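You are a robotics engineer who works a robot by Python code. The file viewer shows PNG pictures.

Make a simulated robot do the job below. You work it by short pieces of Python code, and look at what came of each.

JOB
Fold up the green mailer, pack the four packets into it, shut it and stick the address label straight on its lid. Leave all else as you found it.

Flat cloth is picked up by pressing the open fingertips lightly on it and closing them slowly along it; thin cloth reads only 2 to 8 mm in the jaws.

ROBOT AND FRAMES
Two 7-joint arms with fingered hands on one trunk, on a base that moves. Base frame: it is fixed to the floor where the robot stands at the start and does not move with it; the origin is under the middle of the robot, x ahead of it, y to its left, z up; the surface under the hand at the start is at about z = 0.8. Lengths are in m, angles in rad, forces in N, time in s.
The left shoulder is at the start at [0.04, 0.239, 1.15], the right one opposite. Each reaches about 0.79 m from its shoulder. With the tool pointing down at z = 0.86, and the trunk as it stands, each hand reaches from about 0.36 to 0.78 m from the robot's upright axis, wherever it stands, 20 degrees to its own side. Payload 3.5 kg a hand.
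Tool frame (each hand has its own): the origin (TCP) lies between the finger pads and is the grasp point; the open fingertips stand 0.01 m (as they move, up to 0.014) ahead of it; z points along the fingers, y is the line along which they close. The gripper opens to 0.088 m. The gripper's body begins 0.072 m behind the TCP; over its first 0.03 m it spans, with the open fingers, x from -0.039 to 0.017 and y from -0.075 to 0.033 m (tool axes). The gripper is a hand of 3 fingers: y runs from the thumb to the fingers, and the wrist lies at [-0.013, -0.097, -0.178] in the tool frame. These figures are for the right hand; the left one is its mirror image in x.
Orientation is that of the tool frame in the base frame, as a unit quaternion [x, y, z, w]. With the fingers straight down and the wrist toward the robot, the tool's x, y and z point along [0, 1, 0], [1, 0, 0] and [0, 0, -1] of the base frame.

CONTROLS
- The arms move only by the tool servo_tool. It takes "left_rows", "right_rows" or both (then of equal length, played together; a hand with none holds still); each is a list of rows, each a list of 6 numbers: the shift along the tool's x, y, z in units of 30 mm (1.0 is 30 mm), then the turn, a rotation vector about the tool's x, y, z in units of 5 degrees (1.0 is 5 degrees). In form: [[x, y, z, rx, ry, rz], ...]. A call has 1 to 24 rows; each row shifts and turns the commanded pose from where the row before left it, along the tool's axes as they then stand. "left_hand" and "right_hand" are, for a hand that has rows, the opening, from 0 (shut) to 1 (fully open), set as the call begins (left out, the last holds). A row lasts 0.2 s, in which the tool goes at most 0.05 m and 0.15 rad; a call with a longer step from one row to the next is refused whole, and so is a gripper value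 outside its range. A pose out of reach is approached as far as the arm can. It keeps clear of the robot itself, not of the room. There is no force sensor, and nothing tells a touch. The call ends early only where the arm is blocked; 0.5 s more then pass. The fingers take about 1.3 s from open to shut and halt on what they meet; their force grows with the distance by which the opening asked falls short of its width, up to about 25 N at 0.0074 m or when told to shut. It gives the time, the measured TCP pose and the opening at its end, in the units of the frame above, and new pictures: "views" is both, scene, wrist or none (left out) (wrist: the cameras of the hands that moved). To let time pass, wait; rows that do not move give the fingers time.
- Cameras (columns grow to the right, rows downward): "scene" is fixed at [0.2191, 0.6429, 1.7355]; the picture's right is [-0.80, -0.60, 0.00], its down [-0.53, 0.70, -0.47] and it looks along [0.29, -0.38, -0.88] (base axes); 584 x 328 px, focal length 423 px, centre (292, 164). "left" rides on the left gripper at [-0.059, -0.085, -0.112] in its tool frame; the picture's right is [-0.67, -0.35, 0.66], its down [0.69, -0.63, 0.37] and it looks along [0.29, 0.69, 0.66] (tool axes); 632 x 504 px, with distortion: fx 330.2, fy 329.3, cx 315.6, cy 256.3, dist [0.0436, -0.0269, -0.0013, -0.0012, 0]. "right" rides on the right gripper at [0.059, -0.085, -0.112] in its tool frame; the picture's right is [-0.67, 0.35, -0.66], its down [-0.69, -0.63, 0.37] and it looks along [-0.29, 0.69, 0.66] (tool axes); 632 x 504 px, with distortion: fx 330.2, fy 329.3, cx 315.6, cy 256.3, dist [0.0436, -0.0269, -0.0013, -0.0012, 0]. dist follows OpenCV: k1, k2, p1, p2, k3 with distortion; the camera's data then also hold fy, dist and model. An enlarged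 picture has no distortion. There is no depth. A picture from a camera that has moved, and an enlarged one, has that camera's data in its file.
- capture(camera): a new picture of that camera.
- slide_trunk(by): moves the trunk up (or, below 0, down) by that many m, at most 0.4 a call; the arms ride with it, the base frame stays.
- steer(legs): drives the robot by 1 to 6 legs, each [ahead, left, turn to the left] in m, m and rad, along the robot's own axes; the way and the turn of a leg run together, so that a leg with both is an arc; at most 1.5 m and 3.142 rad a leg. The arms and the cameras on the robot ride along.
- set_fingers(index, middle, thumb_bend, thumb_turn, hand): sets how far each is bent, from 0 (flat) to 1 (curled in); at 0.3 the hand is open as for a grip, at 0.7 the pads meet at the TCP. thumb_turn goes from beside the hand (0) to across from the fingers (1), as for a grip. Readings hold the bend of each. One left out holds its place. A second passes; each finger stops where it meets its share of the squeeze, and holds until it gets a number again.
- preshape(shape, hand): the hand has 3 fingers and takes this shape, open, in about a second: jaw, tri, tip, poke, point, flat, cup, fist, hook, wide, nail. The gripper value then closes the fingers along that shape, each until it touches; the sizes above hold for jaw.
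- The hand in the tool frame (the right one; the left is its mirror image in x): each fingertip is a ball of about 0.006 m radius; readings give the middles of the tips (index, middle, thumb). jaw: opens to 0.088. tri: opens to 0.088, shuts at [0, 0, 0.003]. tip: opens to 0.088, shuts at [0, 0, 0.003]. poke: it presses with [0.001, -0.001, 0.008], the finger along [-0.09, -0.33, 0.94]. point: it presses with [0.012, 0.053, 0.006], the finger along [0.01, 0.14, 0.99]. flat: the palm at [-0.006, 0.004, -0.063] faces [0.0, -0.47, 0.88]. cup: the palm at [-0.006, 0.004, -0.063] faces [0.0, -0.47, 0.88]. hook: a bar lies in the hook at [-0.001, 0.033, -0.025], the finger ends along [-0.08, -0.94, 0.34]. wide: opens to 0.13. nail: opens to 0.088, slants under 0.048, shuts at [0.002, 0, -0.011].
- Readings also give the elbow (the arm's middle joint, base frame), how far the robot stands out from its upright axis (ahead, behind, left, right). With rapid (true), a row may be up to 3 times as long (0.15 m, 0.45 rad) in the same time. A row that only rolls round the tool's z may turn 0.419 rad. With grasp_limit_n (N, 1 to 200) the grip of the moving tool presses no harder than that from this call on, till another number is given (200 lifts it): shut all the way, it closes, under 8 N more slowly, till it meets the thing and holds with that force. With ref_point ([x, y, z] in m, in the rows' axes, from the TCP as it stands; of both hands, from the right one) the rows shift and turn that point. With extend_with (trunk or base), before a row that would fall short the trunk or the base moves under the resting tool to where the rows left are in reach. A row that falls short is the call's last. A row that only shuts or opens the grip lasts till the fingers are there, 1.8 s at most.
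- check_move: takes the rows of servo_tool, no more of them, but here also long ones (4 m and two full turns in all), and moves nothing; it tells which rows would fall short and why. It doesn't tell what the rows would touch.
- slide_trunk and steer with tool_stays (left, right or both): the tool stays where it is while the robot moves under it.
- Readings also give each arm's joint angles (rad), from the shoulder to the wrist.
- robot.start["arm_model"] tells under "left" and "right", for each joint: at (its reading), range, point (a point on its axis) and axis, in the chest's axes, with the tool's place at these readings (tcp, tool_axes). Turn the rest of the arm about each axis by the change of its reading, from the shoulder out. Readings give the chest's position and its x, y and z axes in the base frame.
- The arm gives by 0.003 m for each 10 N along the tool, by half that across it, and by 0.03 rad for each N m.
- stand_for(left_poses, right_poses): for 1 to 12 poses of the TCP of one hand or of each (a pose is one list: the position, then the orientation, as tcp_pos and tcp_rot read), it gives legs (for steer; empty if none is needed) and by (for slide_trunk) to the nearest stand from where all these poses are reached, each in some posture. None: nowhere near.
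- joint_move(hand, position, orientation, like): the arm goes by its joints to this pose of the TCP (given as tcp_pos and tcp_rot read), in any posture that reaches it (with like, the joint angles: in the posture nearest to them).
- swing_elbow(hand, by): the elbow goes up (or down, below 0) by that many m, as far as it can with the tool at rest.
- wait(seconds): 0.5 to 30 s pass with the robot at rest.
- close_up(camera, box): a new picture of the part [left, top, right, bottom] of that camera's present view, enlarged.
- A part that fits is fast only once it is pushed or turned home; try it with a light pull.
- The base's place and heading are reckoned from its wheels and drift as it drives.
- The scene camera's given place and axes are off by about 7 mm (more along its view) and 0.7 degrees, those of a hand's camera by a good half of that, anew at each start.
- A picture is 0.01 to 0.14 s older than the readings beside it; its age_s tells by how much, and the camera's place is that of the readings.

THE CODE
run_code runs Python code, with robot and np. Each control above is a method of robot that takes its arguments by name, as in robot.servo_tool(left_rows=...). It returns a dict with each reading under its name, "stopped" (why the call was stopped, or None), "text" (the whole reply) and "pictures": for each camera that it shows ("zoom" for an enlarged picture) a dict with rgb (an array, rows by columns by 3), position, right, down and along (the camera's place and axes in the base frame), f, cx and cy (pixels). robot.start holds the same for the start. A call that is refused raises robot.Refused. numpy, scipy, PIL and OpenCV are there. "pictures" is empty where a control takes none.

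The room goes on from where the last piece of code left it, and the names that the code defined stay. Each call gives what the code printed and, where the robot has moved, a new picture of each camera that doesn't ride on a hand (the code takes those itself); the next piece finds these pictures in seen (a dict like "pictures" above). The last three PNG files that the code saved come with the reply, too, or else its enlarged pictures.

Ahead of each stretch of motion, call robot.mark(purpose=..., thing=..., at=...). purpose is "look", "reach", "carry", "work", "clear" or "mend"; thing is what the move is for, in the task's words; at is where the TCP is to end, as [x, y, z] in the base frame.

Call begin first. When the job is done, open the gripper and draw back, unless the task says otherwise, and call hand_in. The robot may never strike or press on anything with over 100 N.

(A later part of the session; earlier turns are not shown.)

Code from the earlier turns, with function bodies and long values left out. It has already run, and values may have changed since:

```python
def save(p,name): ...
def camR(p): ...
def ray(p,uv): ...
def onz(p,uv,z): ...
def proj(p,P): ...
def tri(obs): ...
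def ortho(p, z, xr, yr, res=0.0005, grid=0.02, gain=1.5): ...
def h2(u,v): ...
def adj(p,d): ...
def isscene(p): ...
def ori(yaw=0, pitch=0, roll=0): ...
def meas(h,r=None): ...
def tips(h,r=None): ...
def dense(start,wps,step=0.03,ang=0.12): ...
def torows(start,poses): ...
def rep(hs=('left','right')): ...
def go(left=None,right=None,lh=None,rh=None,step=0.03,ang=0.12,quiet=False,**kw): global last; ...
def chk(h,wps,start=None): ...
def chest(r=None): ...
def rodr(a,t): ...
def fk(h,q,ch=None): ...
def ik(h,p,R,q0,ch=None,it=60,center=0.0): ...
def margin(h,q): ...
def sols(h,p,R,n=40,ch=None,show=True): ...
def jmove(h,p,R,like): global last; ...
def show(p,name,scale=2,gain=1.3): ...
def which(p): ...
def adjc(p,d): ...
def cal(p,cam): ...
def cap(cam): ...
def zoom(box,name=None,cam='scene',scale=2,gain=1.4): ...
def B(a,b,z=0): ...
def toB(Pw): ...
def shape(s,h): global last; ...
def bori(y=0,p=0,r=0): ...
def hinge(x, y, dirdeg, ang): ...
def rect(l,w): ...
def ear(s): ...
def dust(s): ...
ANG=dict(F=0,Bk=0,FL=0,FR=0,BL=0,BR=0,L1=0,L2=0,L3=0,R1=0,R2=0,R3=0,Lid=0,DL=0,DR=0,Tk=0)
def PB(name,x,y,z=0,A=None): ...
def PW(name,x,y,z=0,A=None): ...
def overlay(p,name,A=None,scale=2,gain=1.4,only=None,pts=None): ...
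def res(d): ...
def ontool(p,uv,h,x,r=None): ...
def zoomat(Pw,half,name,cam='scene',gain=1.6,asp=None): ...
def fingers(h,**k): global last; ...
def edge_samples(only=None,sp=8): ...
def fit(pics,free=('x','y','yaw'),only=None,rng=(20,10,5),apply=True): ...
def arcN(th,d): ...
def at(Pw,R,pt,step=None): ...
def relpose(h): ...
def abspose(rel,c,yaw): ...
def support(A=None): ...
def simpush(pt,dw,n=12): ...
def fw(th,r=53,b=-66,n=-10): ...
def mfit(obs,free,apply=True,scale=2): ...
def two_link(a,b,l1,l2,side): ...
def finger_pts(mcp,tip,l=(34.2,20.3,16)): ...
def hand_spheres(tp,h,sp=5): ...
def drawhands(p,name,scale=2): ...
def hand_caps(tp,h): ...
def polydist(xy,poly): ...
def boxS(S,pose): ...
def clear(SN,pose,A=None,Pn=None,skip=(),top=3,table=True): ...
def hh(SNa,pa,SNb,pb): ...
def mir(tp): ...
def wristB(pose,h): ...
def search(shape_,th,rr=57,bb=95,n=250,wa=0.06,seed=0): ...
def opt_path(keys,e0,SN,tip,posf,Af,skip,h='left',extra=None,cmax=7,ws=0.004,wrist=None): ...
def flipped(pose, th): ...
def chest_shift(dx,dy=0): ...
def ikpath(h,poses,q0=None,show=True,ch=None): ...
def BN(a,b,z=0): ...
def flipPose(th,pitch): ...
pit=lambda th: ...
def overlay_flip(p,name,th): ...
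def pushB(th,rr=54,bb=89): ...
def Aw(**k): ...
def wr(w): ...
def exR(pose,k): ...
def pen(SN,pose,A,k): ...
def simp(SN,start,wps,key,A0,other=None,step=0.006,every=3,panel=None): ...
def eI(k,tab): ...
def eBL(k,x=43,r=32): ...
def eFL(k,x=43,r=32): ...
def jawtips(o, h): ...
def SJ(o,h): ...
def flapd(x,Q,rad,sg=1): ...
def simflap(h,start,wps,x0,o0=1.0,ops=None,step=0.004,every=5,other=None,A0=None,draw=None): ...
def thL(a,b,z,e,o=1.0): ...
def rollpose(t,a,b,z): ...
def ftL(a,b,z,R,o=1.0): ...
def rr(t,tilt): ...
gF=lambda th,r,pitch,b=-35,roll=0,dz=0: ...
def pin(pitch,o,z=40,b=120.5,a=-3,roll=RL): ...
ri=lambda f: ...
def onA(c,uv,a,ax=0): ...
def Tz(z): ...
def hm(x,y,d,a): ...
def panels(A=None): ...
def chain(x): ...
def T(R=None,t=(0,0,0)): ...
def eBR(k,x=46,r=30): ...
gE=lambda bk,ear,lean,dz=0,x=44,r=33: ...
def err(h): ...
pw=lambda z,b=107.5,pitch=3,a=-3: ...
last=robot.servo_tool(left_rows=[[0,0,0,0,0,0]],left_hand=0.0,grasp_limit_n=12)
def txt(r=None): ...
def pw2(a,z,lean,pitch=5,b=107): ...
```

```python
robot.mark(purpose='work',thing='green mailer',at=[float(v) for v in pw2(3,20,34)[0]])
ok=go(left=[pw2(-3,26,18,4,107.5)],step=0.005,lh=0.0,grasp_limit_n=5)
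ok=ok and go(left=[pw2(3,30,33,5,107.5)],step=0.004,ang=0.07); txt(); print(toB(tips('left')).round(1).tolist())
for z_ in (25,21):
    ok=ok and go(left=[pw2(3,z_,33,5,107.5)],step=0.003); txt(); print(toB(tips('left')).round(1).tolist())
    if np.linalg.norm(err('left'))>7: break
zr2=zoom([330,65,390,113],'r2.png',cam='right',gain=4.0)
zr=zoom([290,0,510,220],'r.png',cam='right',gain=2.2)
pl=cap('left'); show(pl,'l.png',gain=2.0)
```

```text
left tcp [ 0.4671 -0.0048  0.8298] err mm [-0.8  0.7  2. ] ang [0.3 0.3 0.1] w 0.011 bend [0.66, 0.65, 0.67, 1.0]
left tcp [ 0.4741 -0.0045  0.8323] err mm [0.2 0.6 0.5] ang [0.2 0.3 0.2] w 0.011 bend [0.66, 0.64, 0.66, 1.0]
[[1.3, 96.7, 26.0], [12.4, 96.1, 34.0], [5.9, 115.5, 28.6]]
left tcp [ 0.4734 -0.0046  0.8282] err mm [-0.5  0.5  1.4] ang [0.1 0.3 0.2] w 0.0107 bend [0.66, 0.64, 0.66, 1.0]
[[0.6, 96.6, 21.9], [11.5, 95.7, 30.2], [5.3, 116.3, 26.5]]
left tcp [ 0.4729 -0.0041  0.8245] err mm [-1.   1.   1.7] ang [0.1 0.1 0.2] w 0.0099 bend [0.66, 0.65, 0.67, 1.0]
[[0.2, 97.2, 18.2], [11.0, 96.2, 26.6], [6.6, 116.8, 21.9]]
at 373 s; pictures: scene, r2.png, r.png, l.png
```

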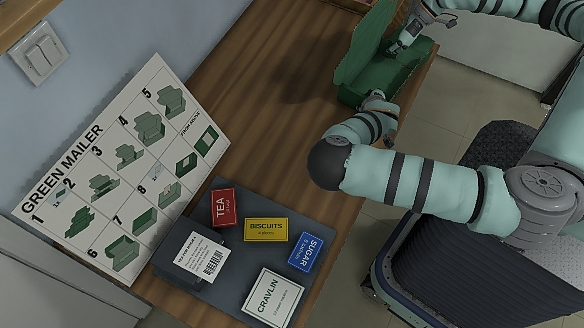

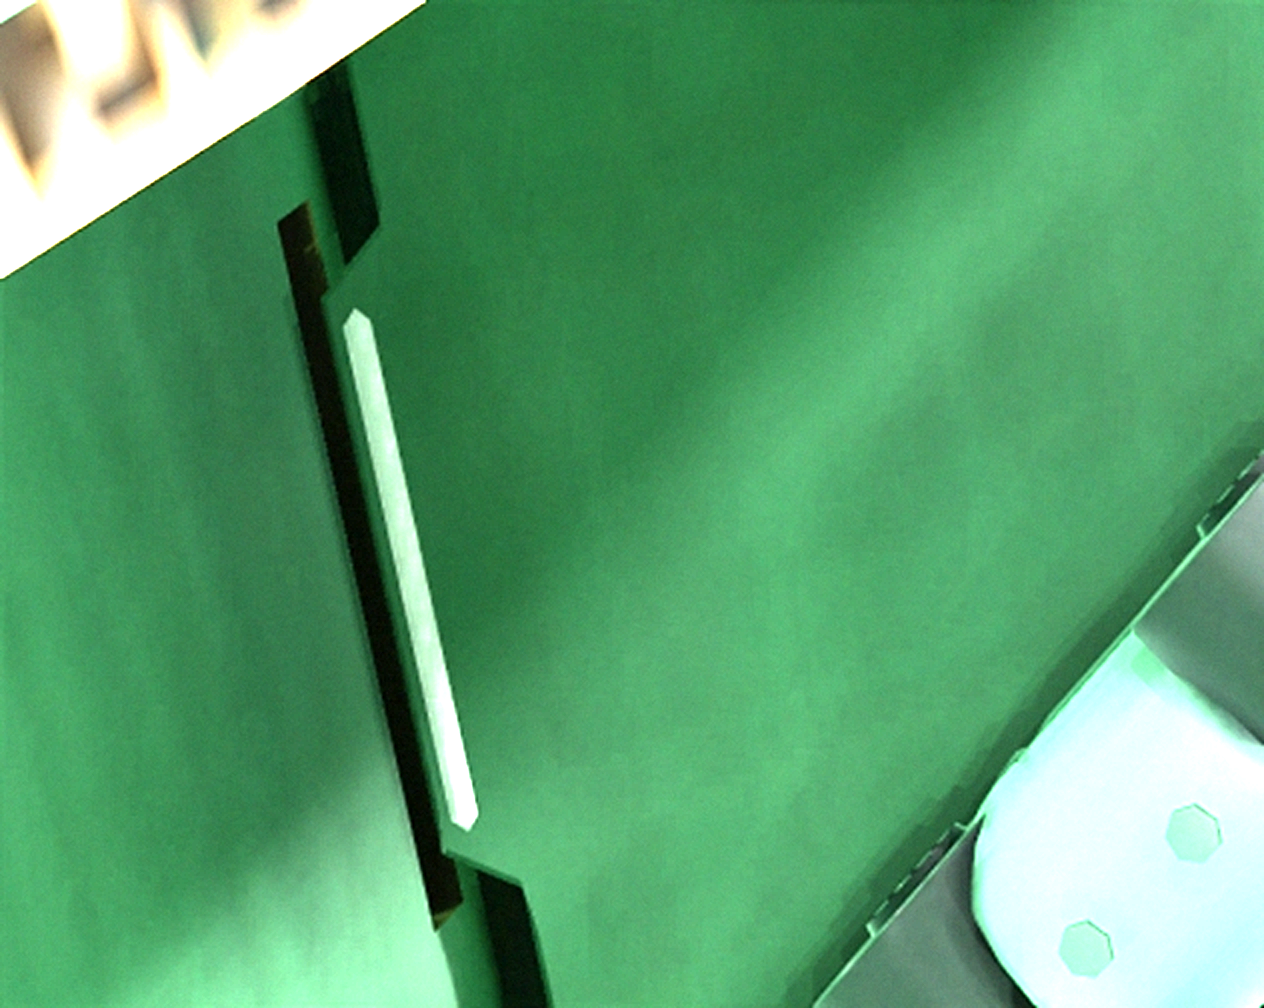

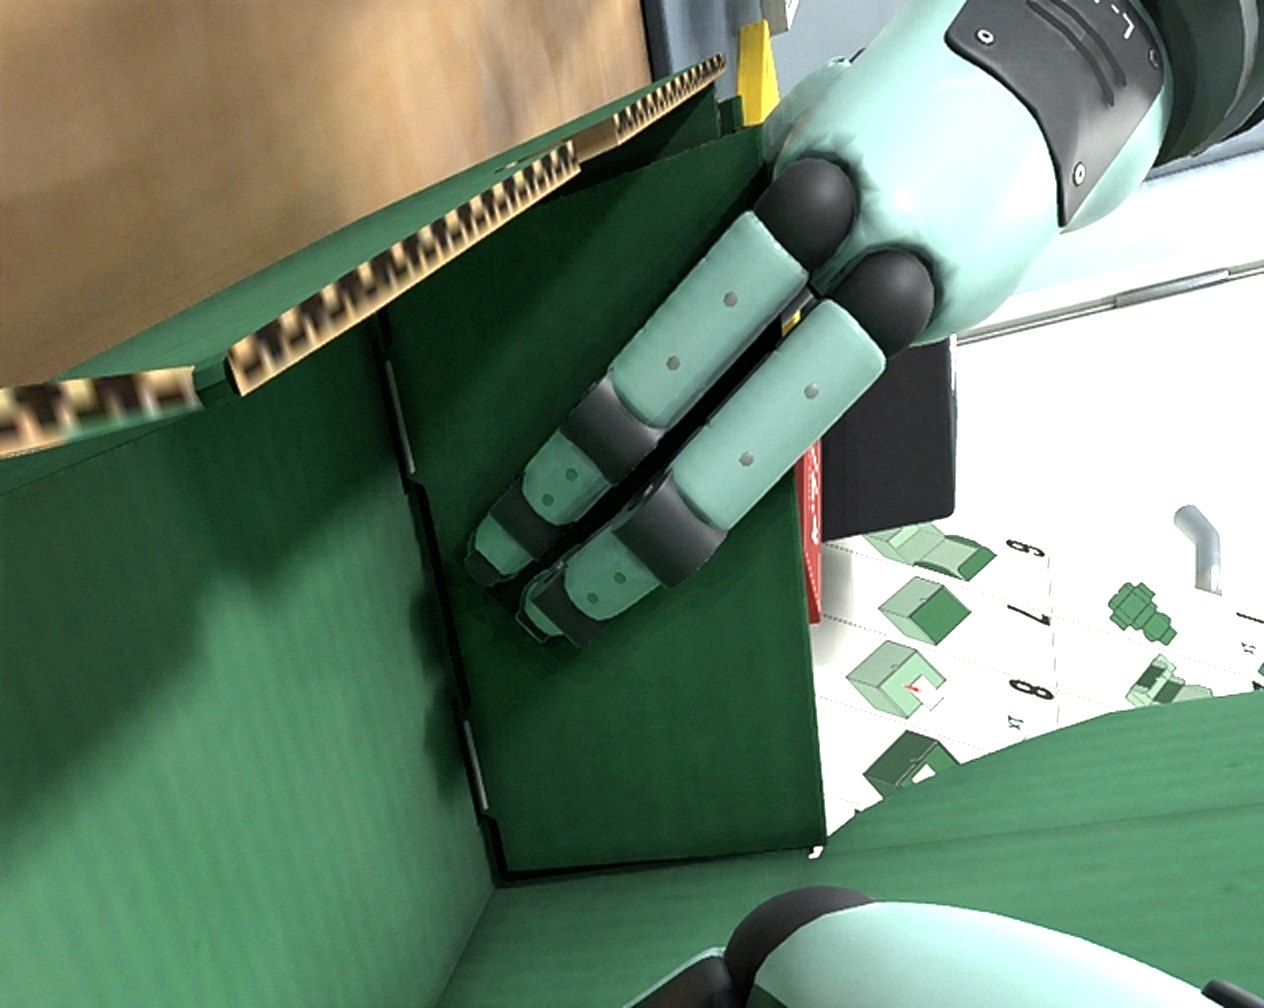

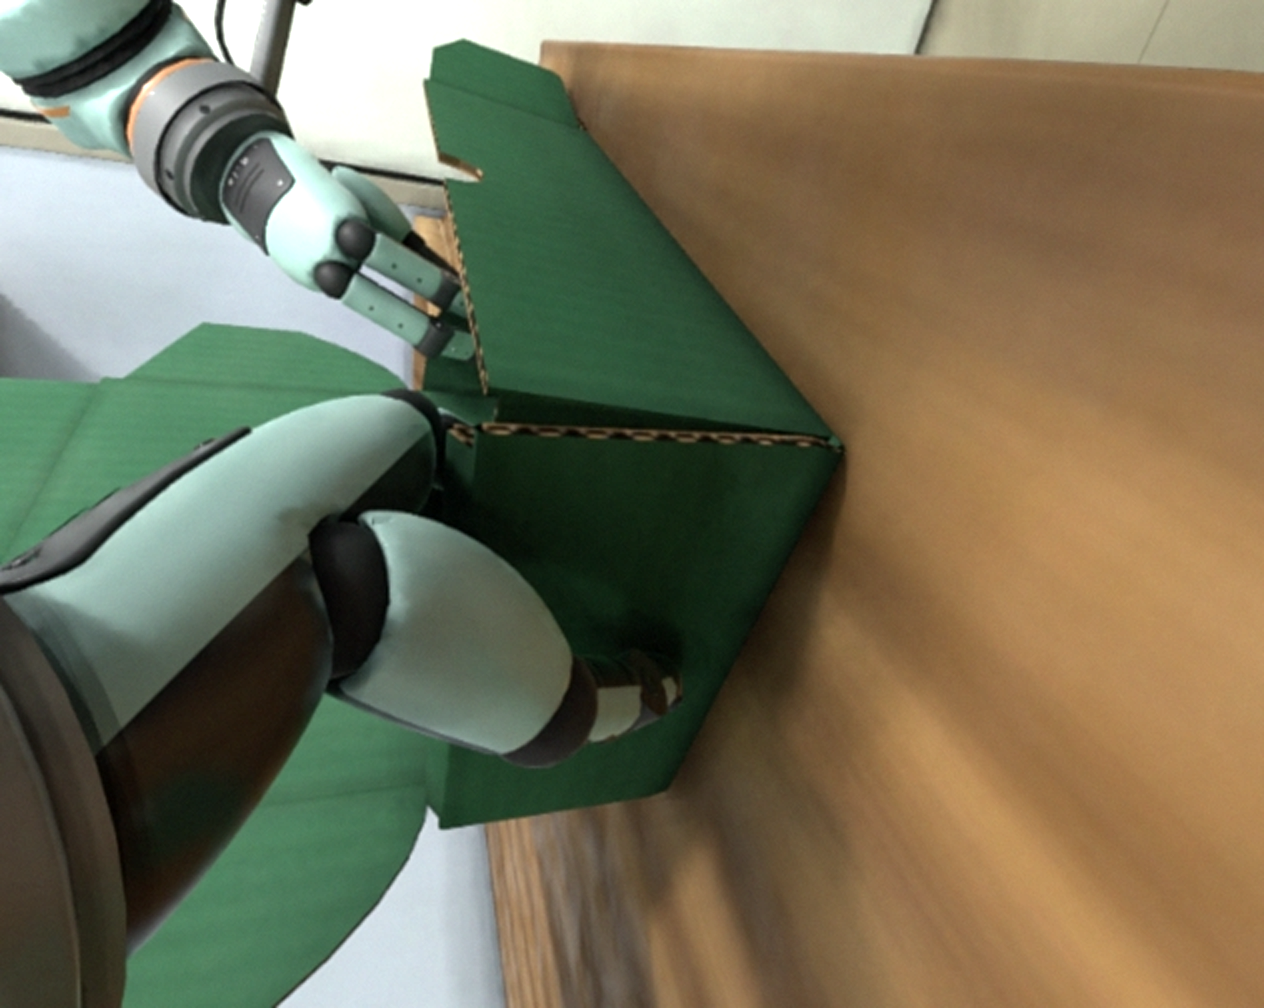

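```python
for z_ in (17,13):
    ok=go(left=[pw2(3,z_,33,5,107.5)],step=0.002,grasp_limit_n=8,lh=0.0); txt(); print(toB(tips('left')).round(1).tolist())
    if np.linalg.norm(err('left'))>7: break
zr2=zoom([330,70,390,118],'r2.png',cam='right',gain=4.0)
zl=zoom([190,185,290,265],'l.png',cam='left',gain=2.5)
```

```text
left tcp [ 0.4734 -0.0043  0.822 ] err mm [-0.5  0.8  3.2] ang [-0.   0.1  0.3] w 0.0099 bend [0.67, 0.66, 0.66, 1.0]
[[0.7, 97.4, 16.8], [10.7, 97.8, 25.0], [6.5, 115.1, 20.1]]
left tcp [ 0.4724 -0.0036  0.8188] err mm [-1.5  1.5  4. ] ang [-0.   0.1  0.3] w 0.0098 bend [0.67, 0.66, 0.67, 1.0]
[[-0.3, 98.2, 13.6], [9.8, 98.5, 21.8], [5.6, 115.8, 16.9]]
at 374 s; pictures: scene, r2.png, l.png
```

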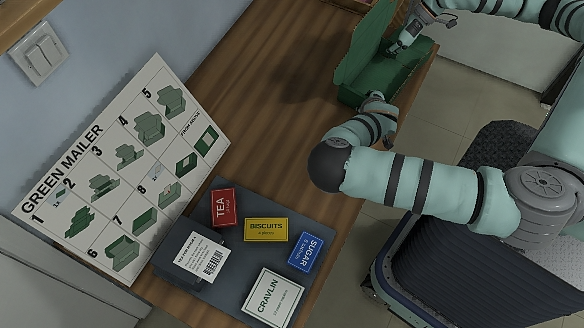

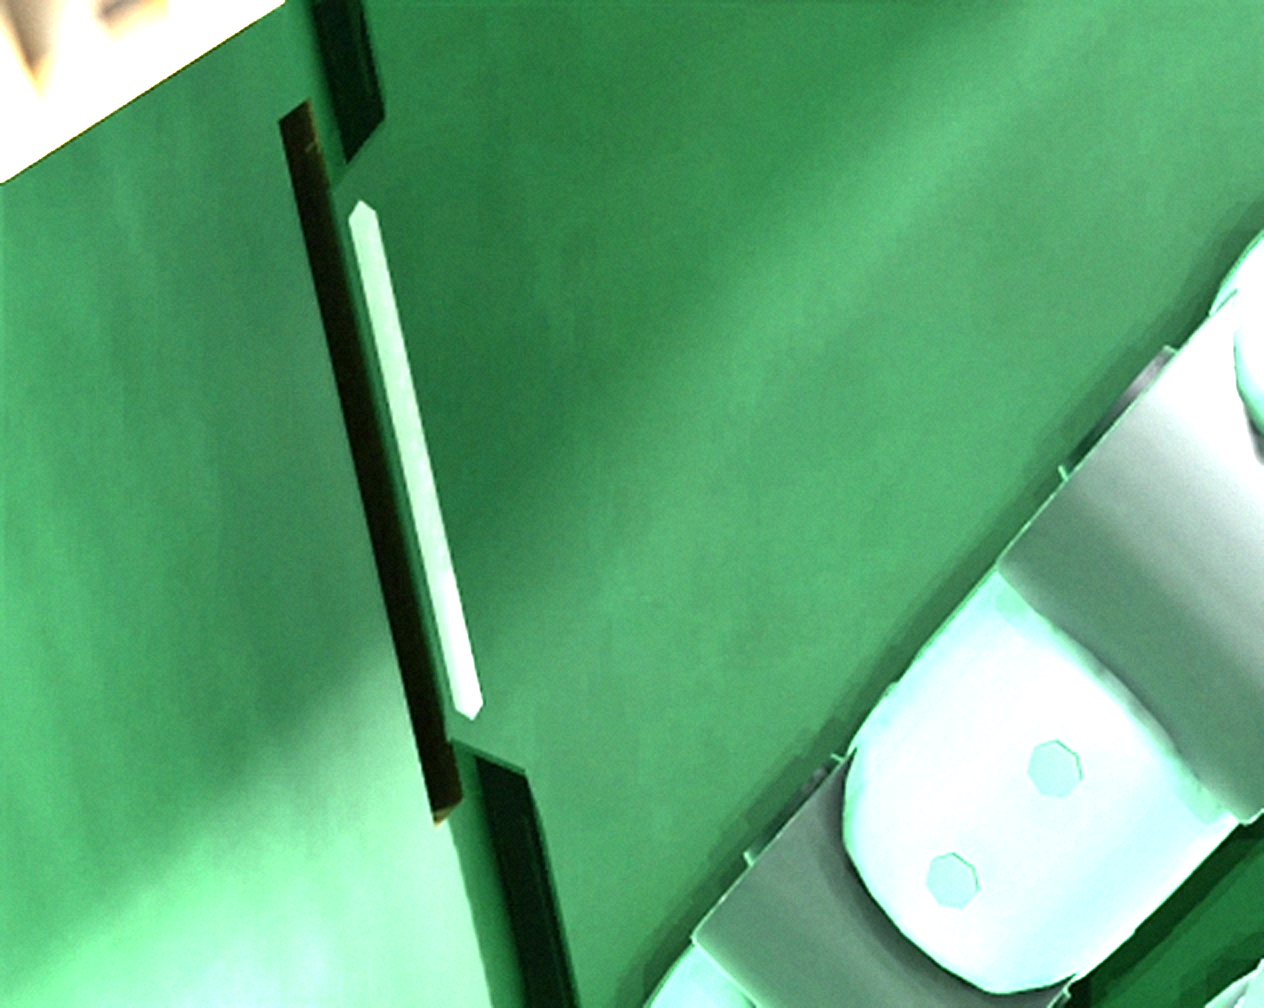

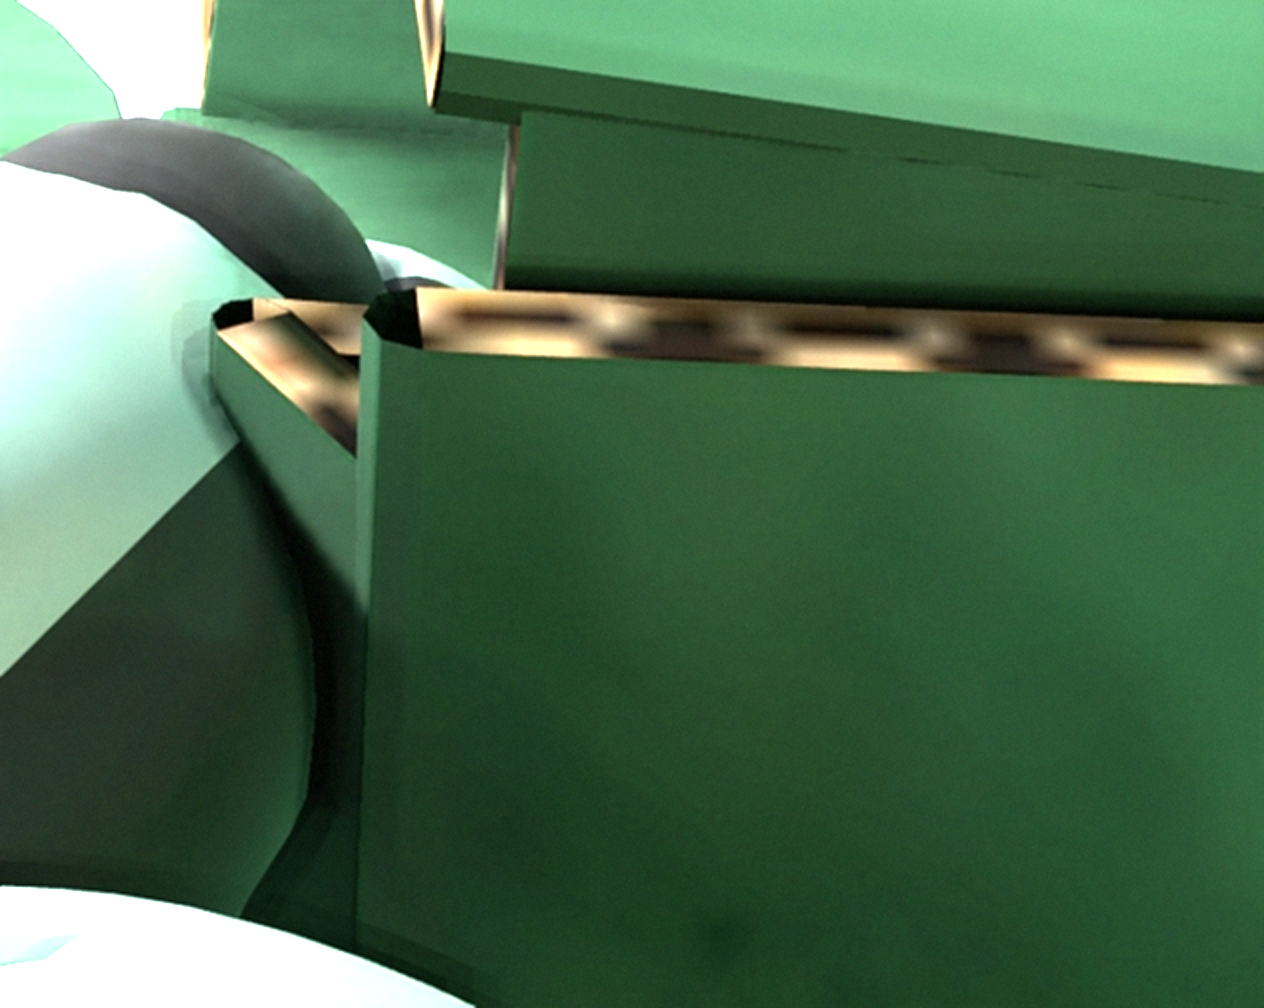

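```python
for lean,z_ in ((38,12.5),(42,12.5)):
    ok=go(left=[pw2(5,z_,lean,5,108.5)],step=0.002,ang=0.04); txt(); print(toB(tips('left')).round(1).tolist())
    if np.linalg.norm(err('left'))>8: break
zr2=zoom([330,70,390,118],'r2.png',cam='right',gain=4.0)
zl=zoom([190,185,290,265],'l.png',cam='left',gain=2.5)
```

```text
left tcp [ 0.475  -0.005   0.8217] err mm [-0.8 -1.   7.4] ang [0.1 1.3 0.4] w 0.0098 bend [0.67, 0.66, 0.67, 1.0]
[[0.7, 96.8, 15.4], [13.3, 96.8, 24.0], [5.9, 114.8, 19.2]]
left tcp [ 0.4767 -0.0034  0.8208] err mm [0.9 0.6 6.5] ang [-0.2  2.2  0.4] w 0.0109 bend [0.69, 0.66, 0.66, 1.0]
[[2.8, 99.6, 15.1], [14.9, 98.4, 23.6], [7.7, 117.0, 17.3]]
at 375 s; pictures: scene, r2.png, l.png
```

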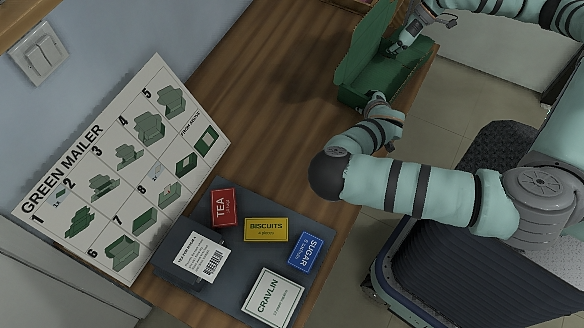

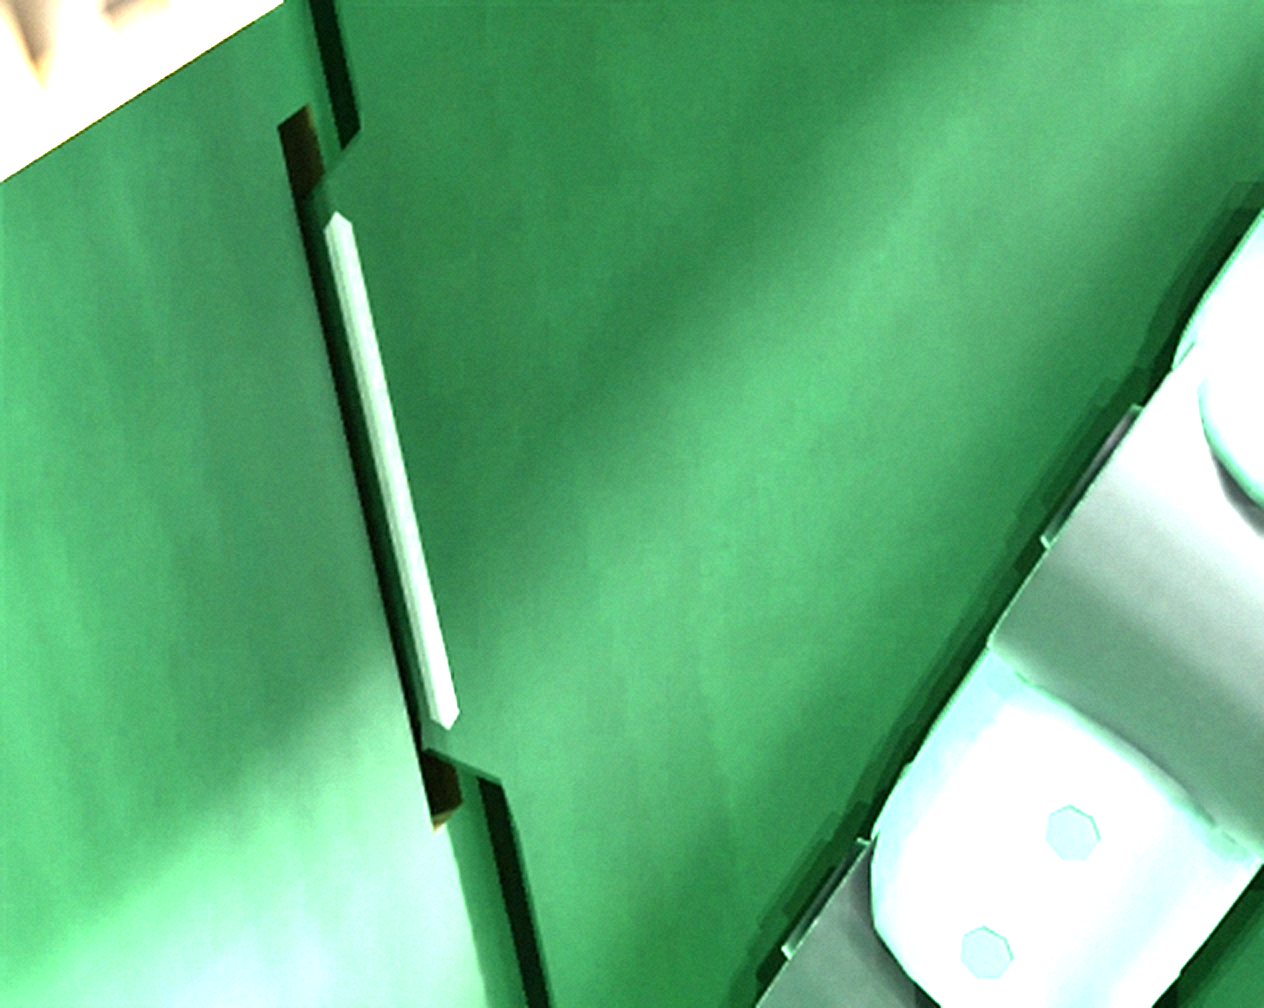

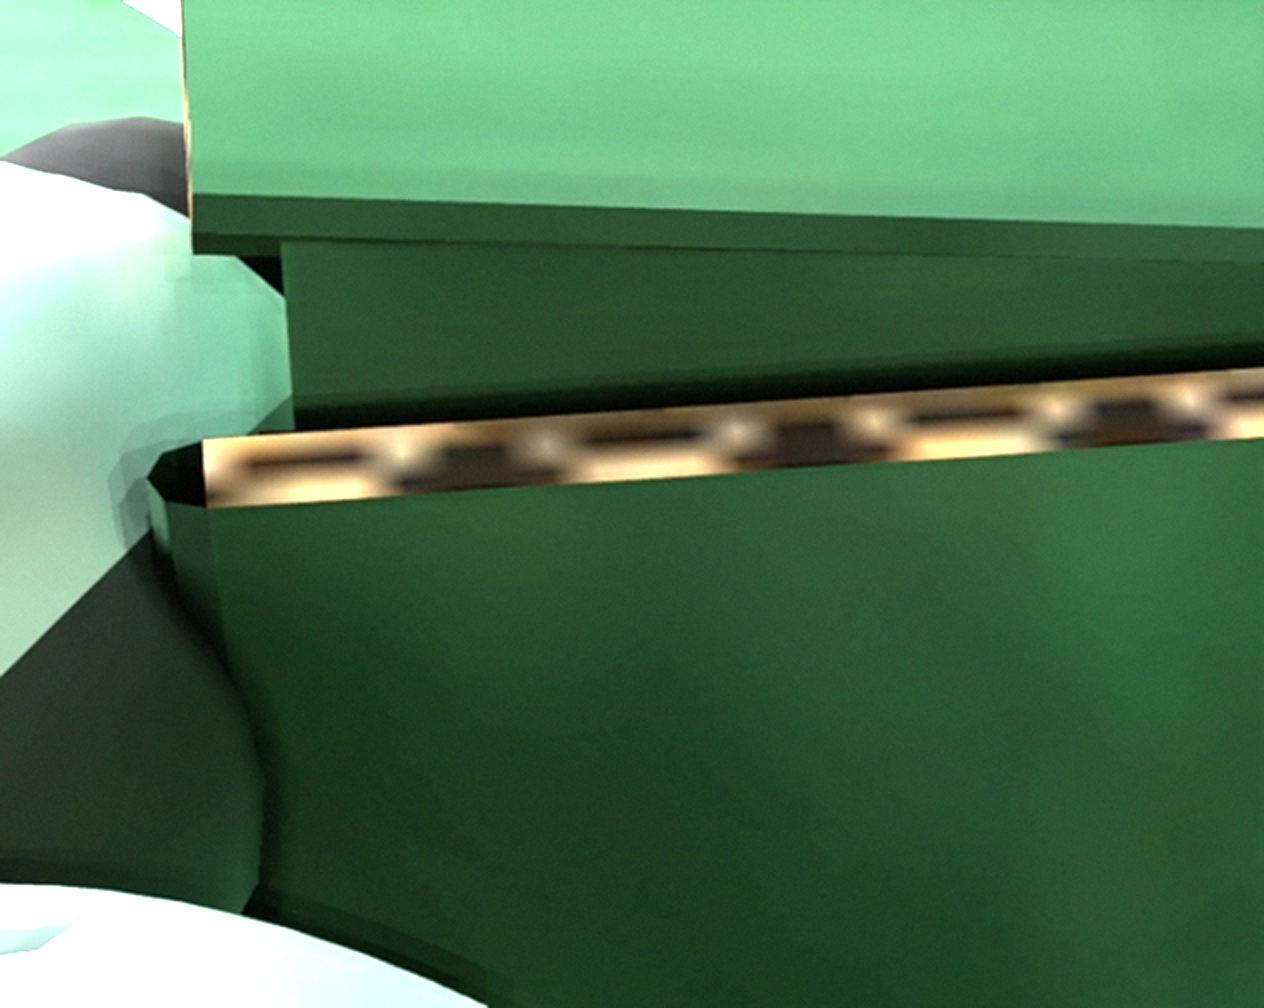

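```python
ok=go(left=[pw2(6,7.5,41,5,108.5)],step=0.002,ang=0.04); txt(); print(toB(tips('left')).round(1).tolist())
zr2=zoom([330,70,390,118],'r2.png',cam='right',gain=4.0)
zr=zoom([345,130,405,178],'r.png',cam='right',gain=4.0)
zl=zoom([190,185,290,265],'l.png',cam='left',gain=2.5)
```

```text
left tcp [ 0.4759 -0.0048  0.8194] err mm [-0.9 -0.9 10.1] ang [-0.2  2.2  0.1] w 0.0113 bend [0.69, 0.66, 0.66, 1.0]
[[1.8, 98.3, 13.7], [13.1, 97.6, 23.2], [6.8, 115.7, 15.9]]
at 376 s; pictures: scene, r2.png, r.png, l.png
```

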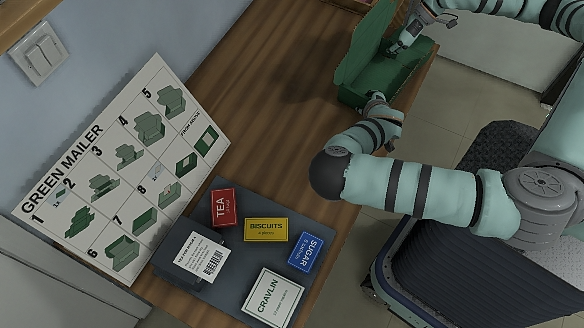

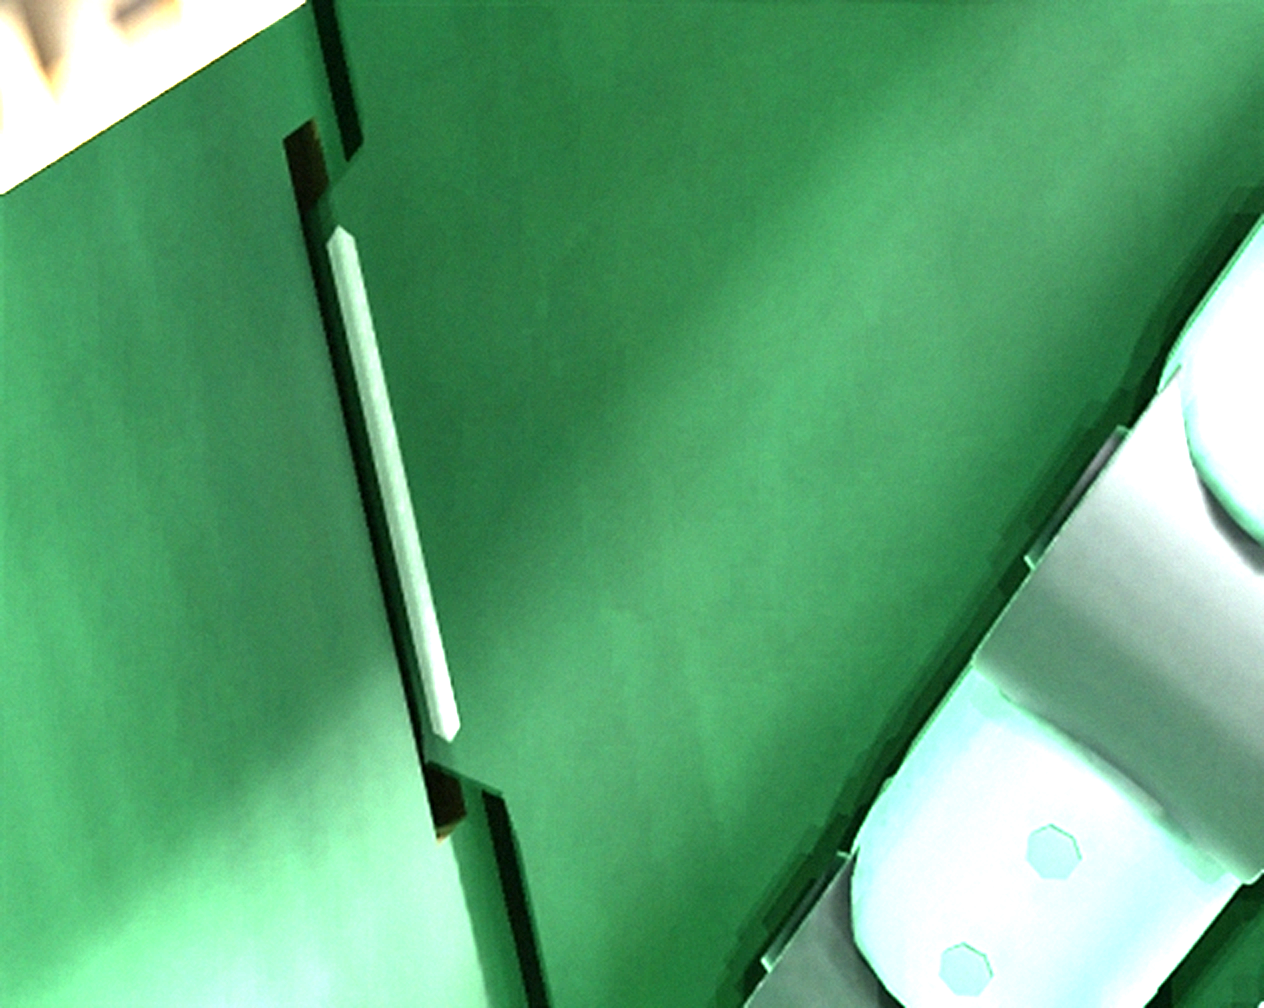

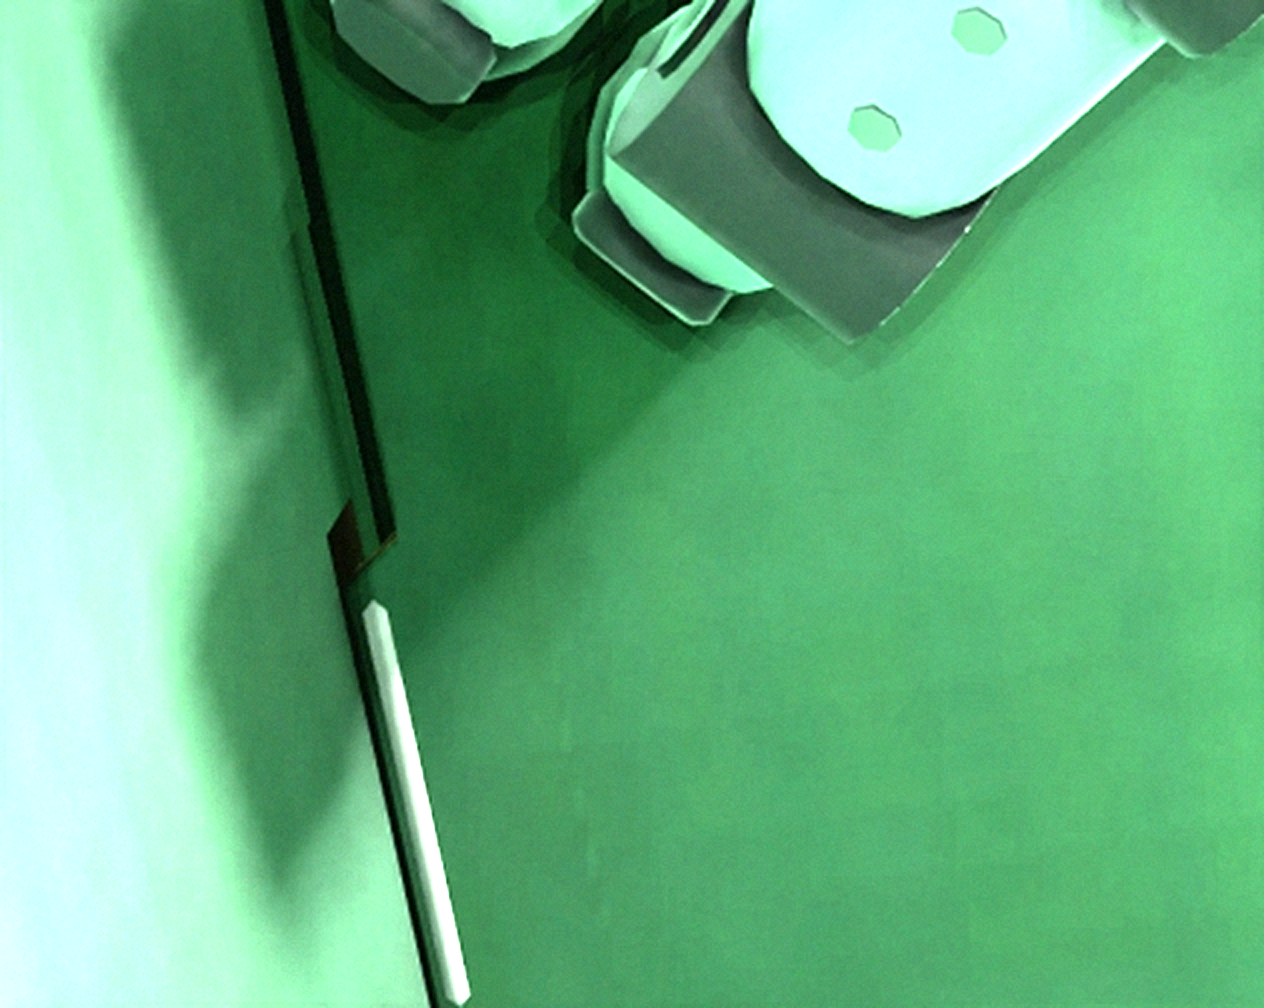

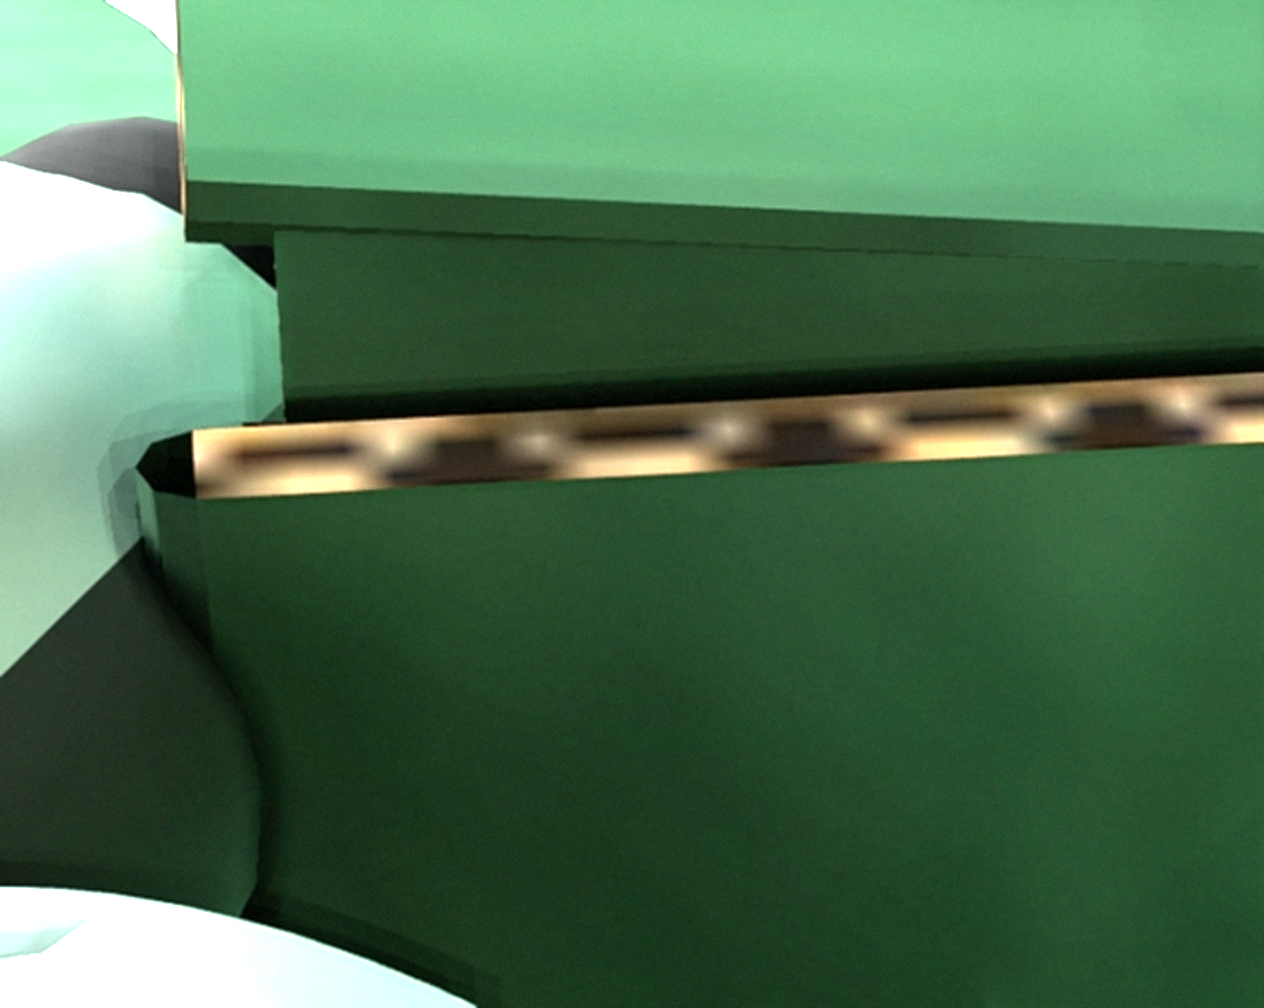

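```python
zs=zoom([335,78,385,110],'zs.png',gain=2.4)
zr=zoom([405,0,465,48],'r.png',cam='right',gain=2.6)
zr3=zoom([430,150,490,198],'r2.png',cam='right',gain=2.6)
```

```text
at 376 s; pictures: zs.png, r.png, r2.png
```

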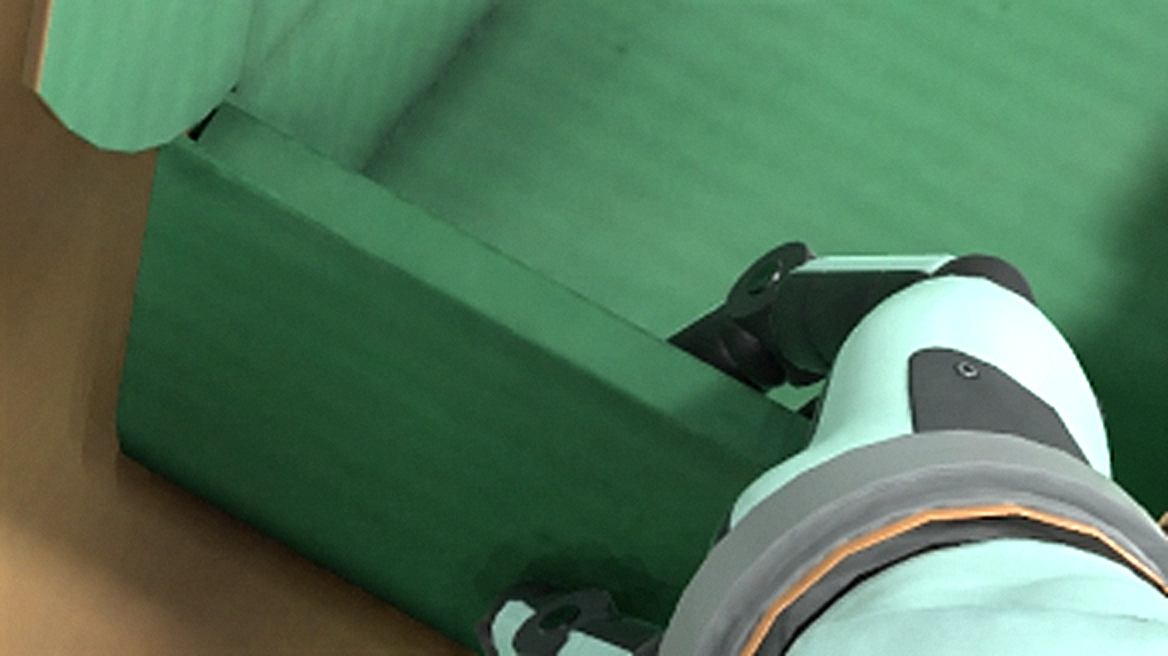

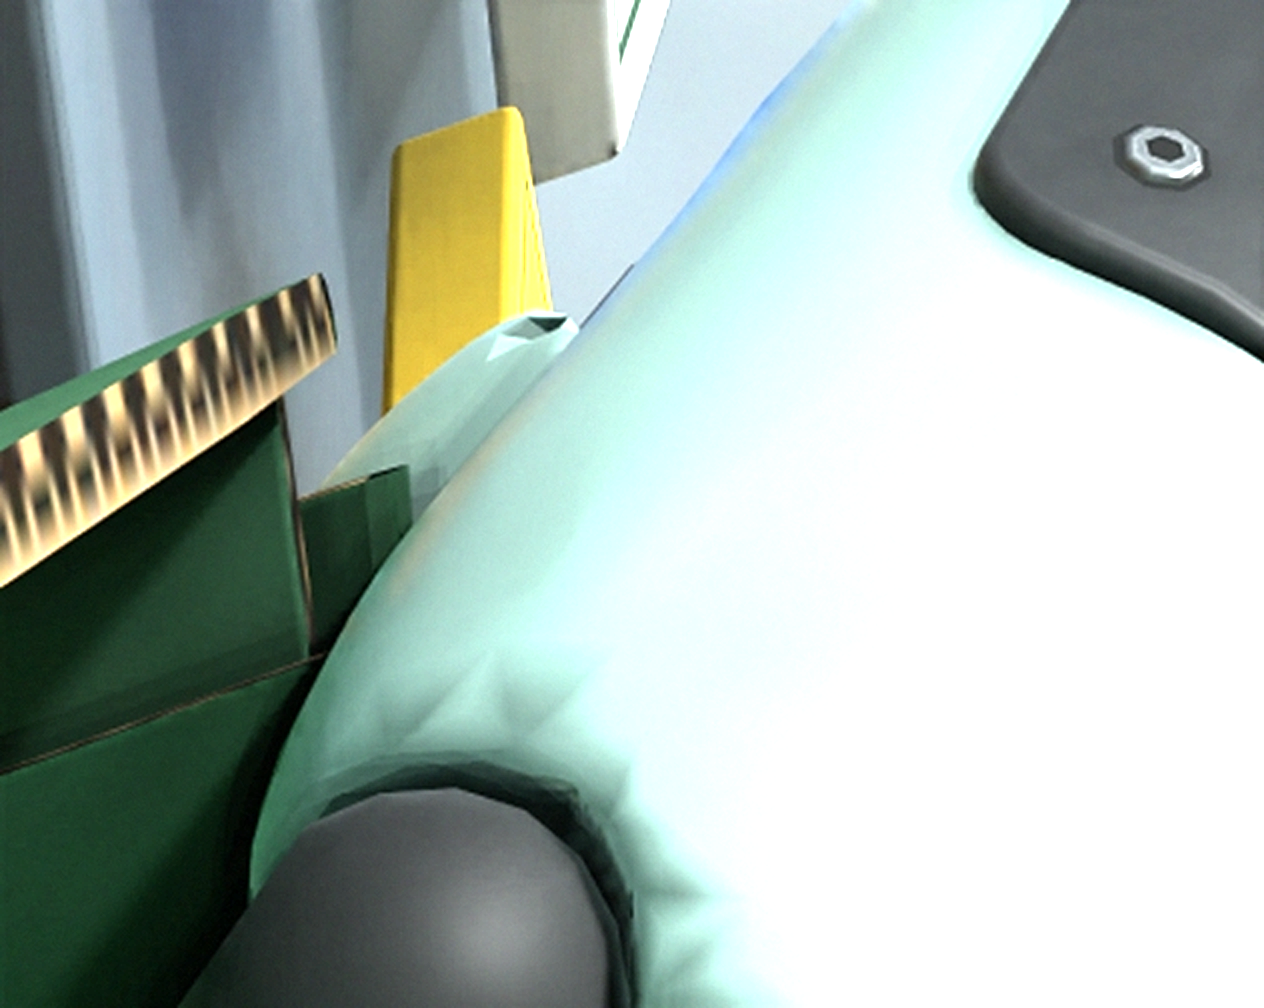

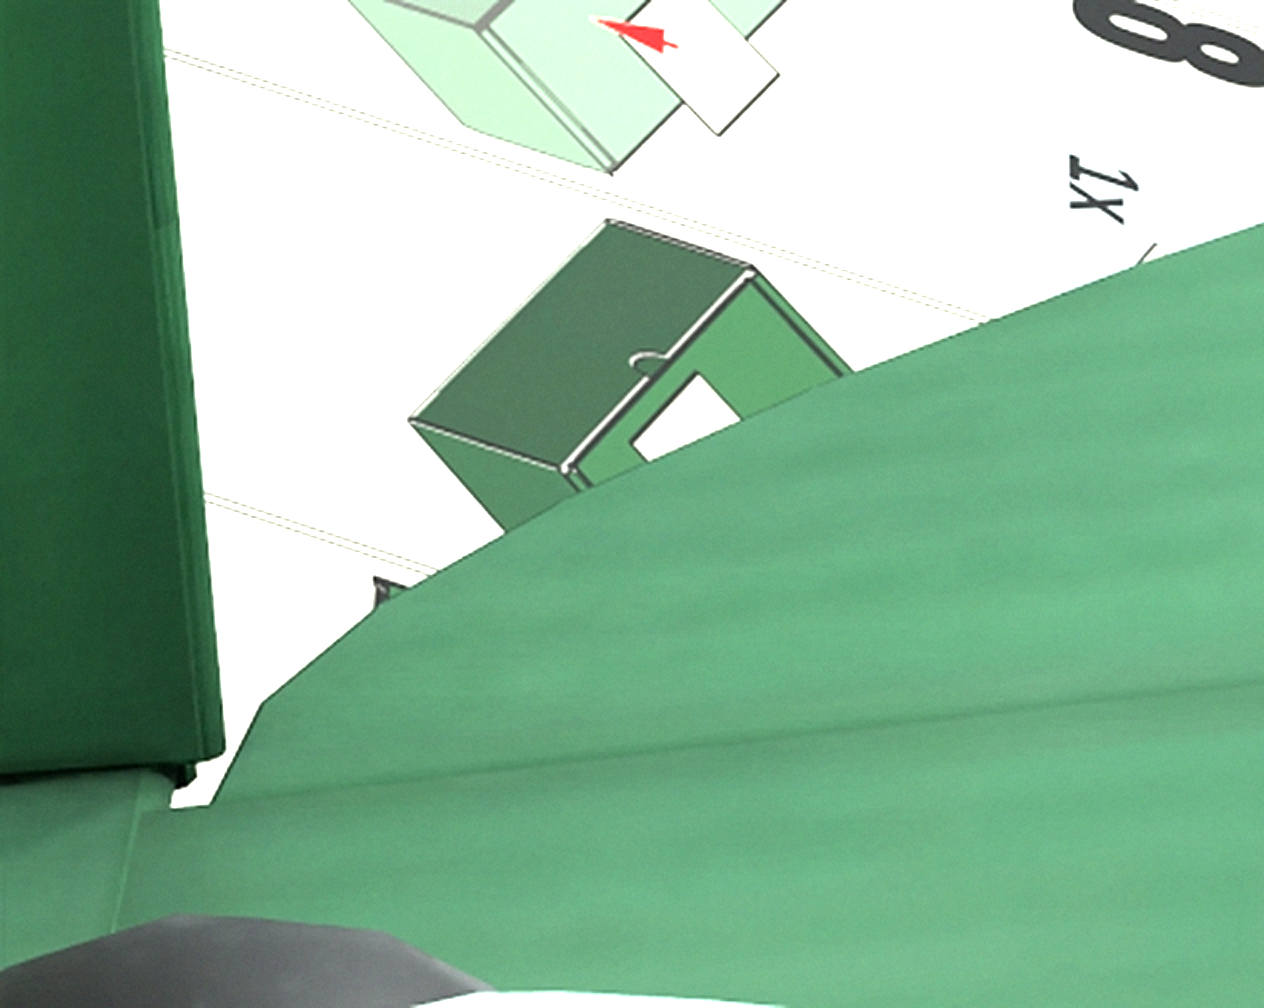

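```python
ok=go(left=[pw2(7,6.5,45,5,108.5)],step=0.002,ang=0.025); txt(); print(toB(tips('left')).round(1).tolist())
zr2=zoom([330,70,390,118],'r2.png',cam='right',gain=4.0)
zr3=zoom([400,160,460,208],'r.png',cam='right',gain=2.6)
zl=zoom([190,185,290,265],'l.png',cam='left',gain=2.5)
```

```text
left tcp [ 0.4757 -0.0062  0.821 ] err mm [-2.1 -2.3 12.7] ang [-0.3  4.   0.7] w 0.0112 bend [0.69, 0.66, 0.66, 1.0]
[[1.8, 96.9, 15.2], [12.8, 96.3, 25.1], [6.4, 114.3, 17.6]]
at 377 s; pictures: scene, r2.png, r.png, l.png
```

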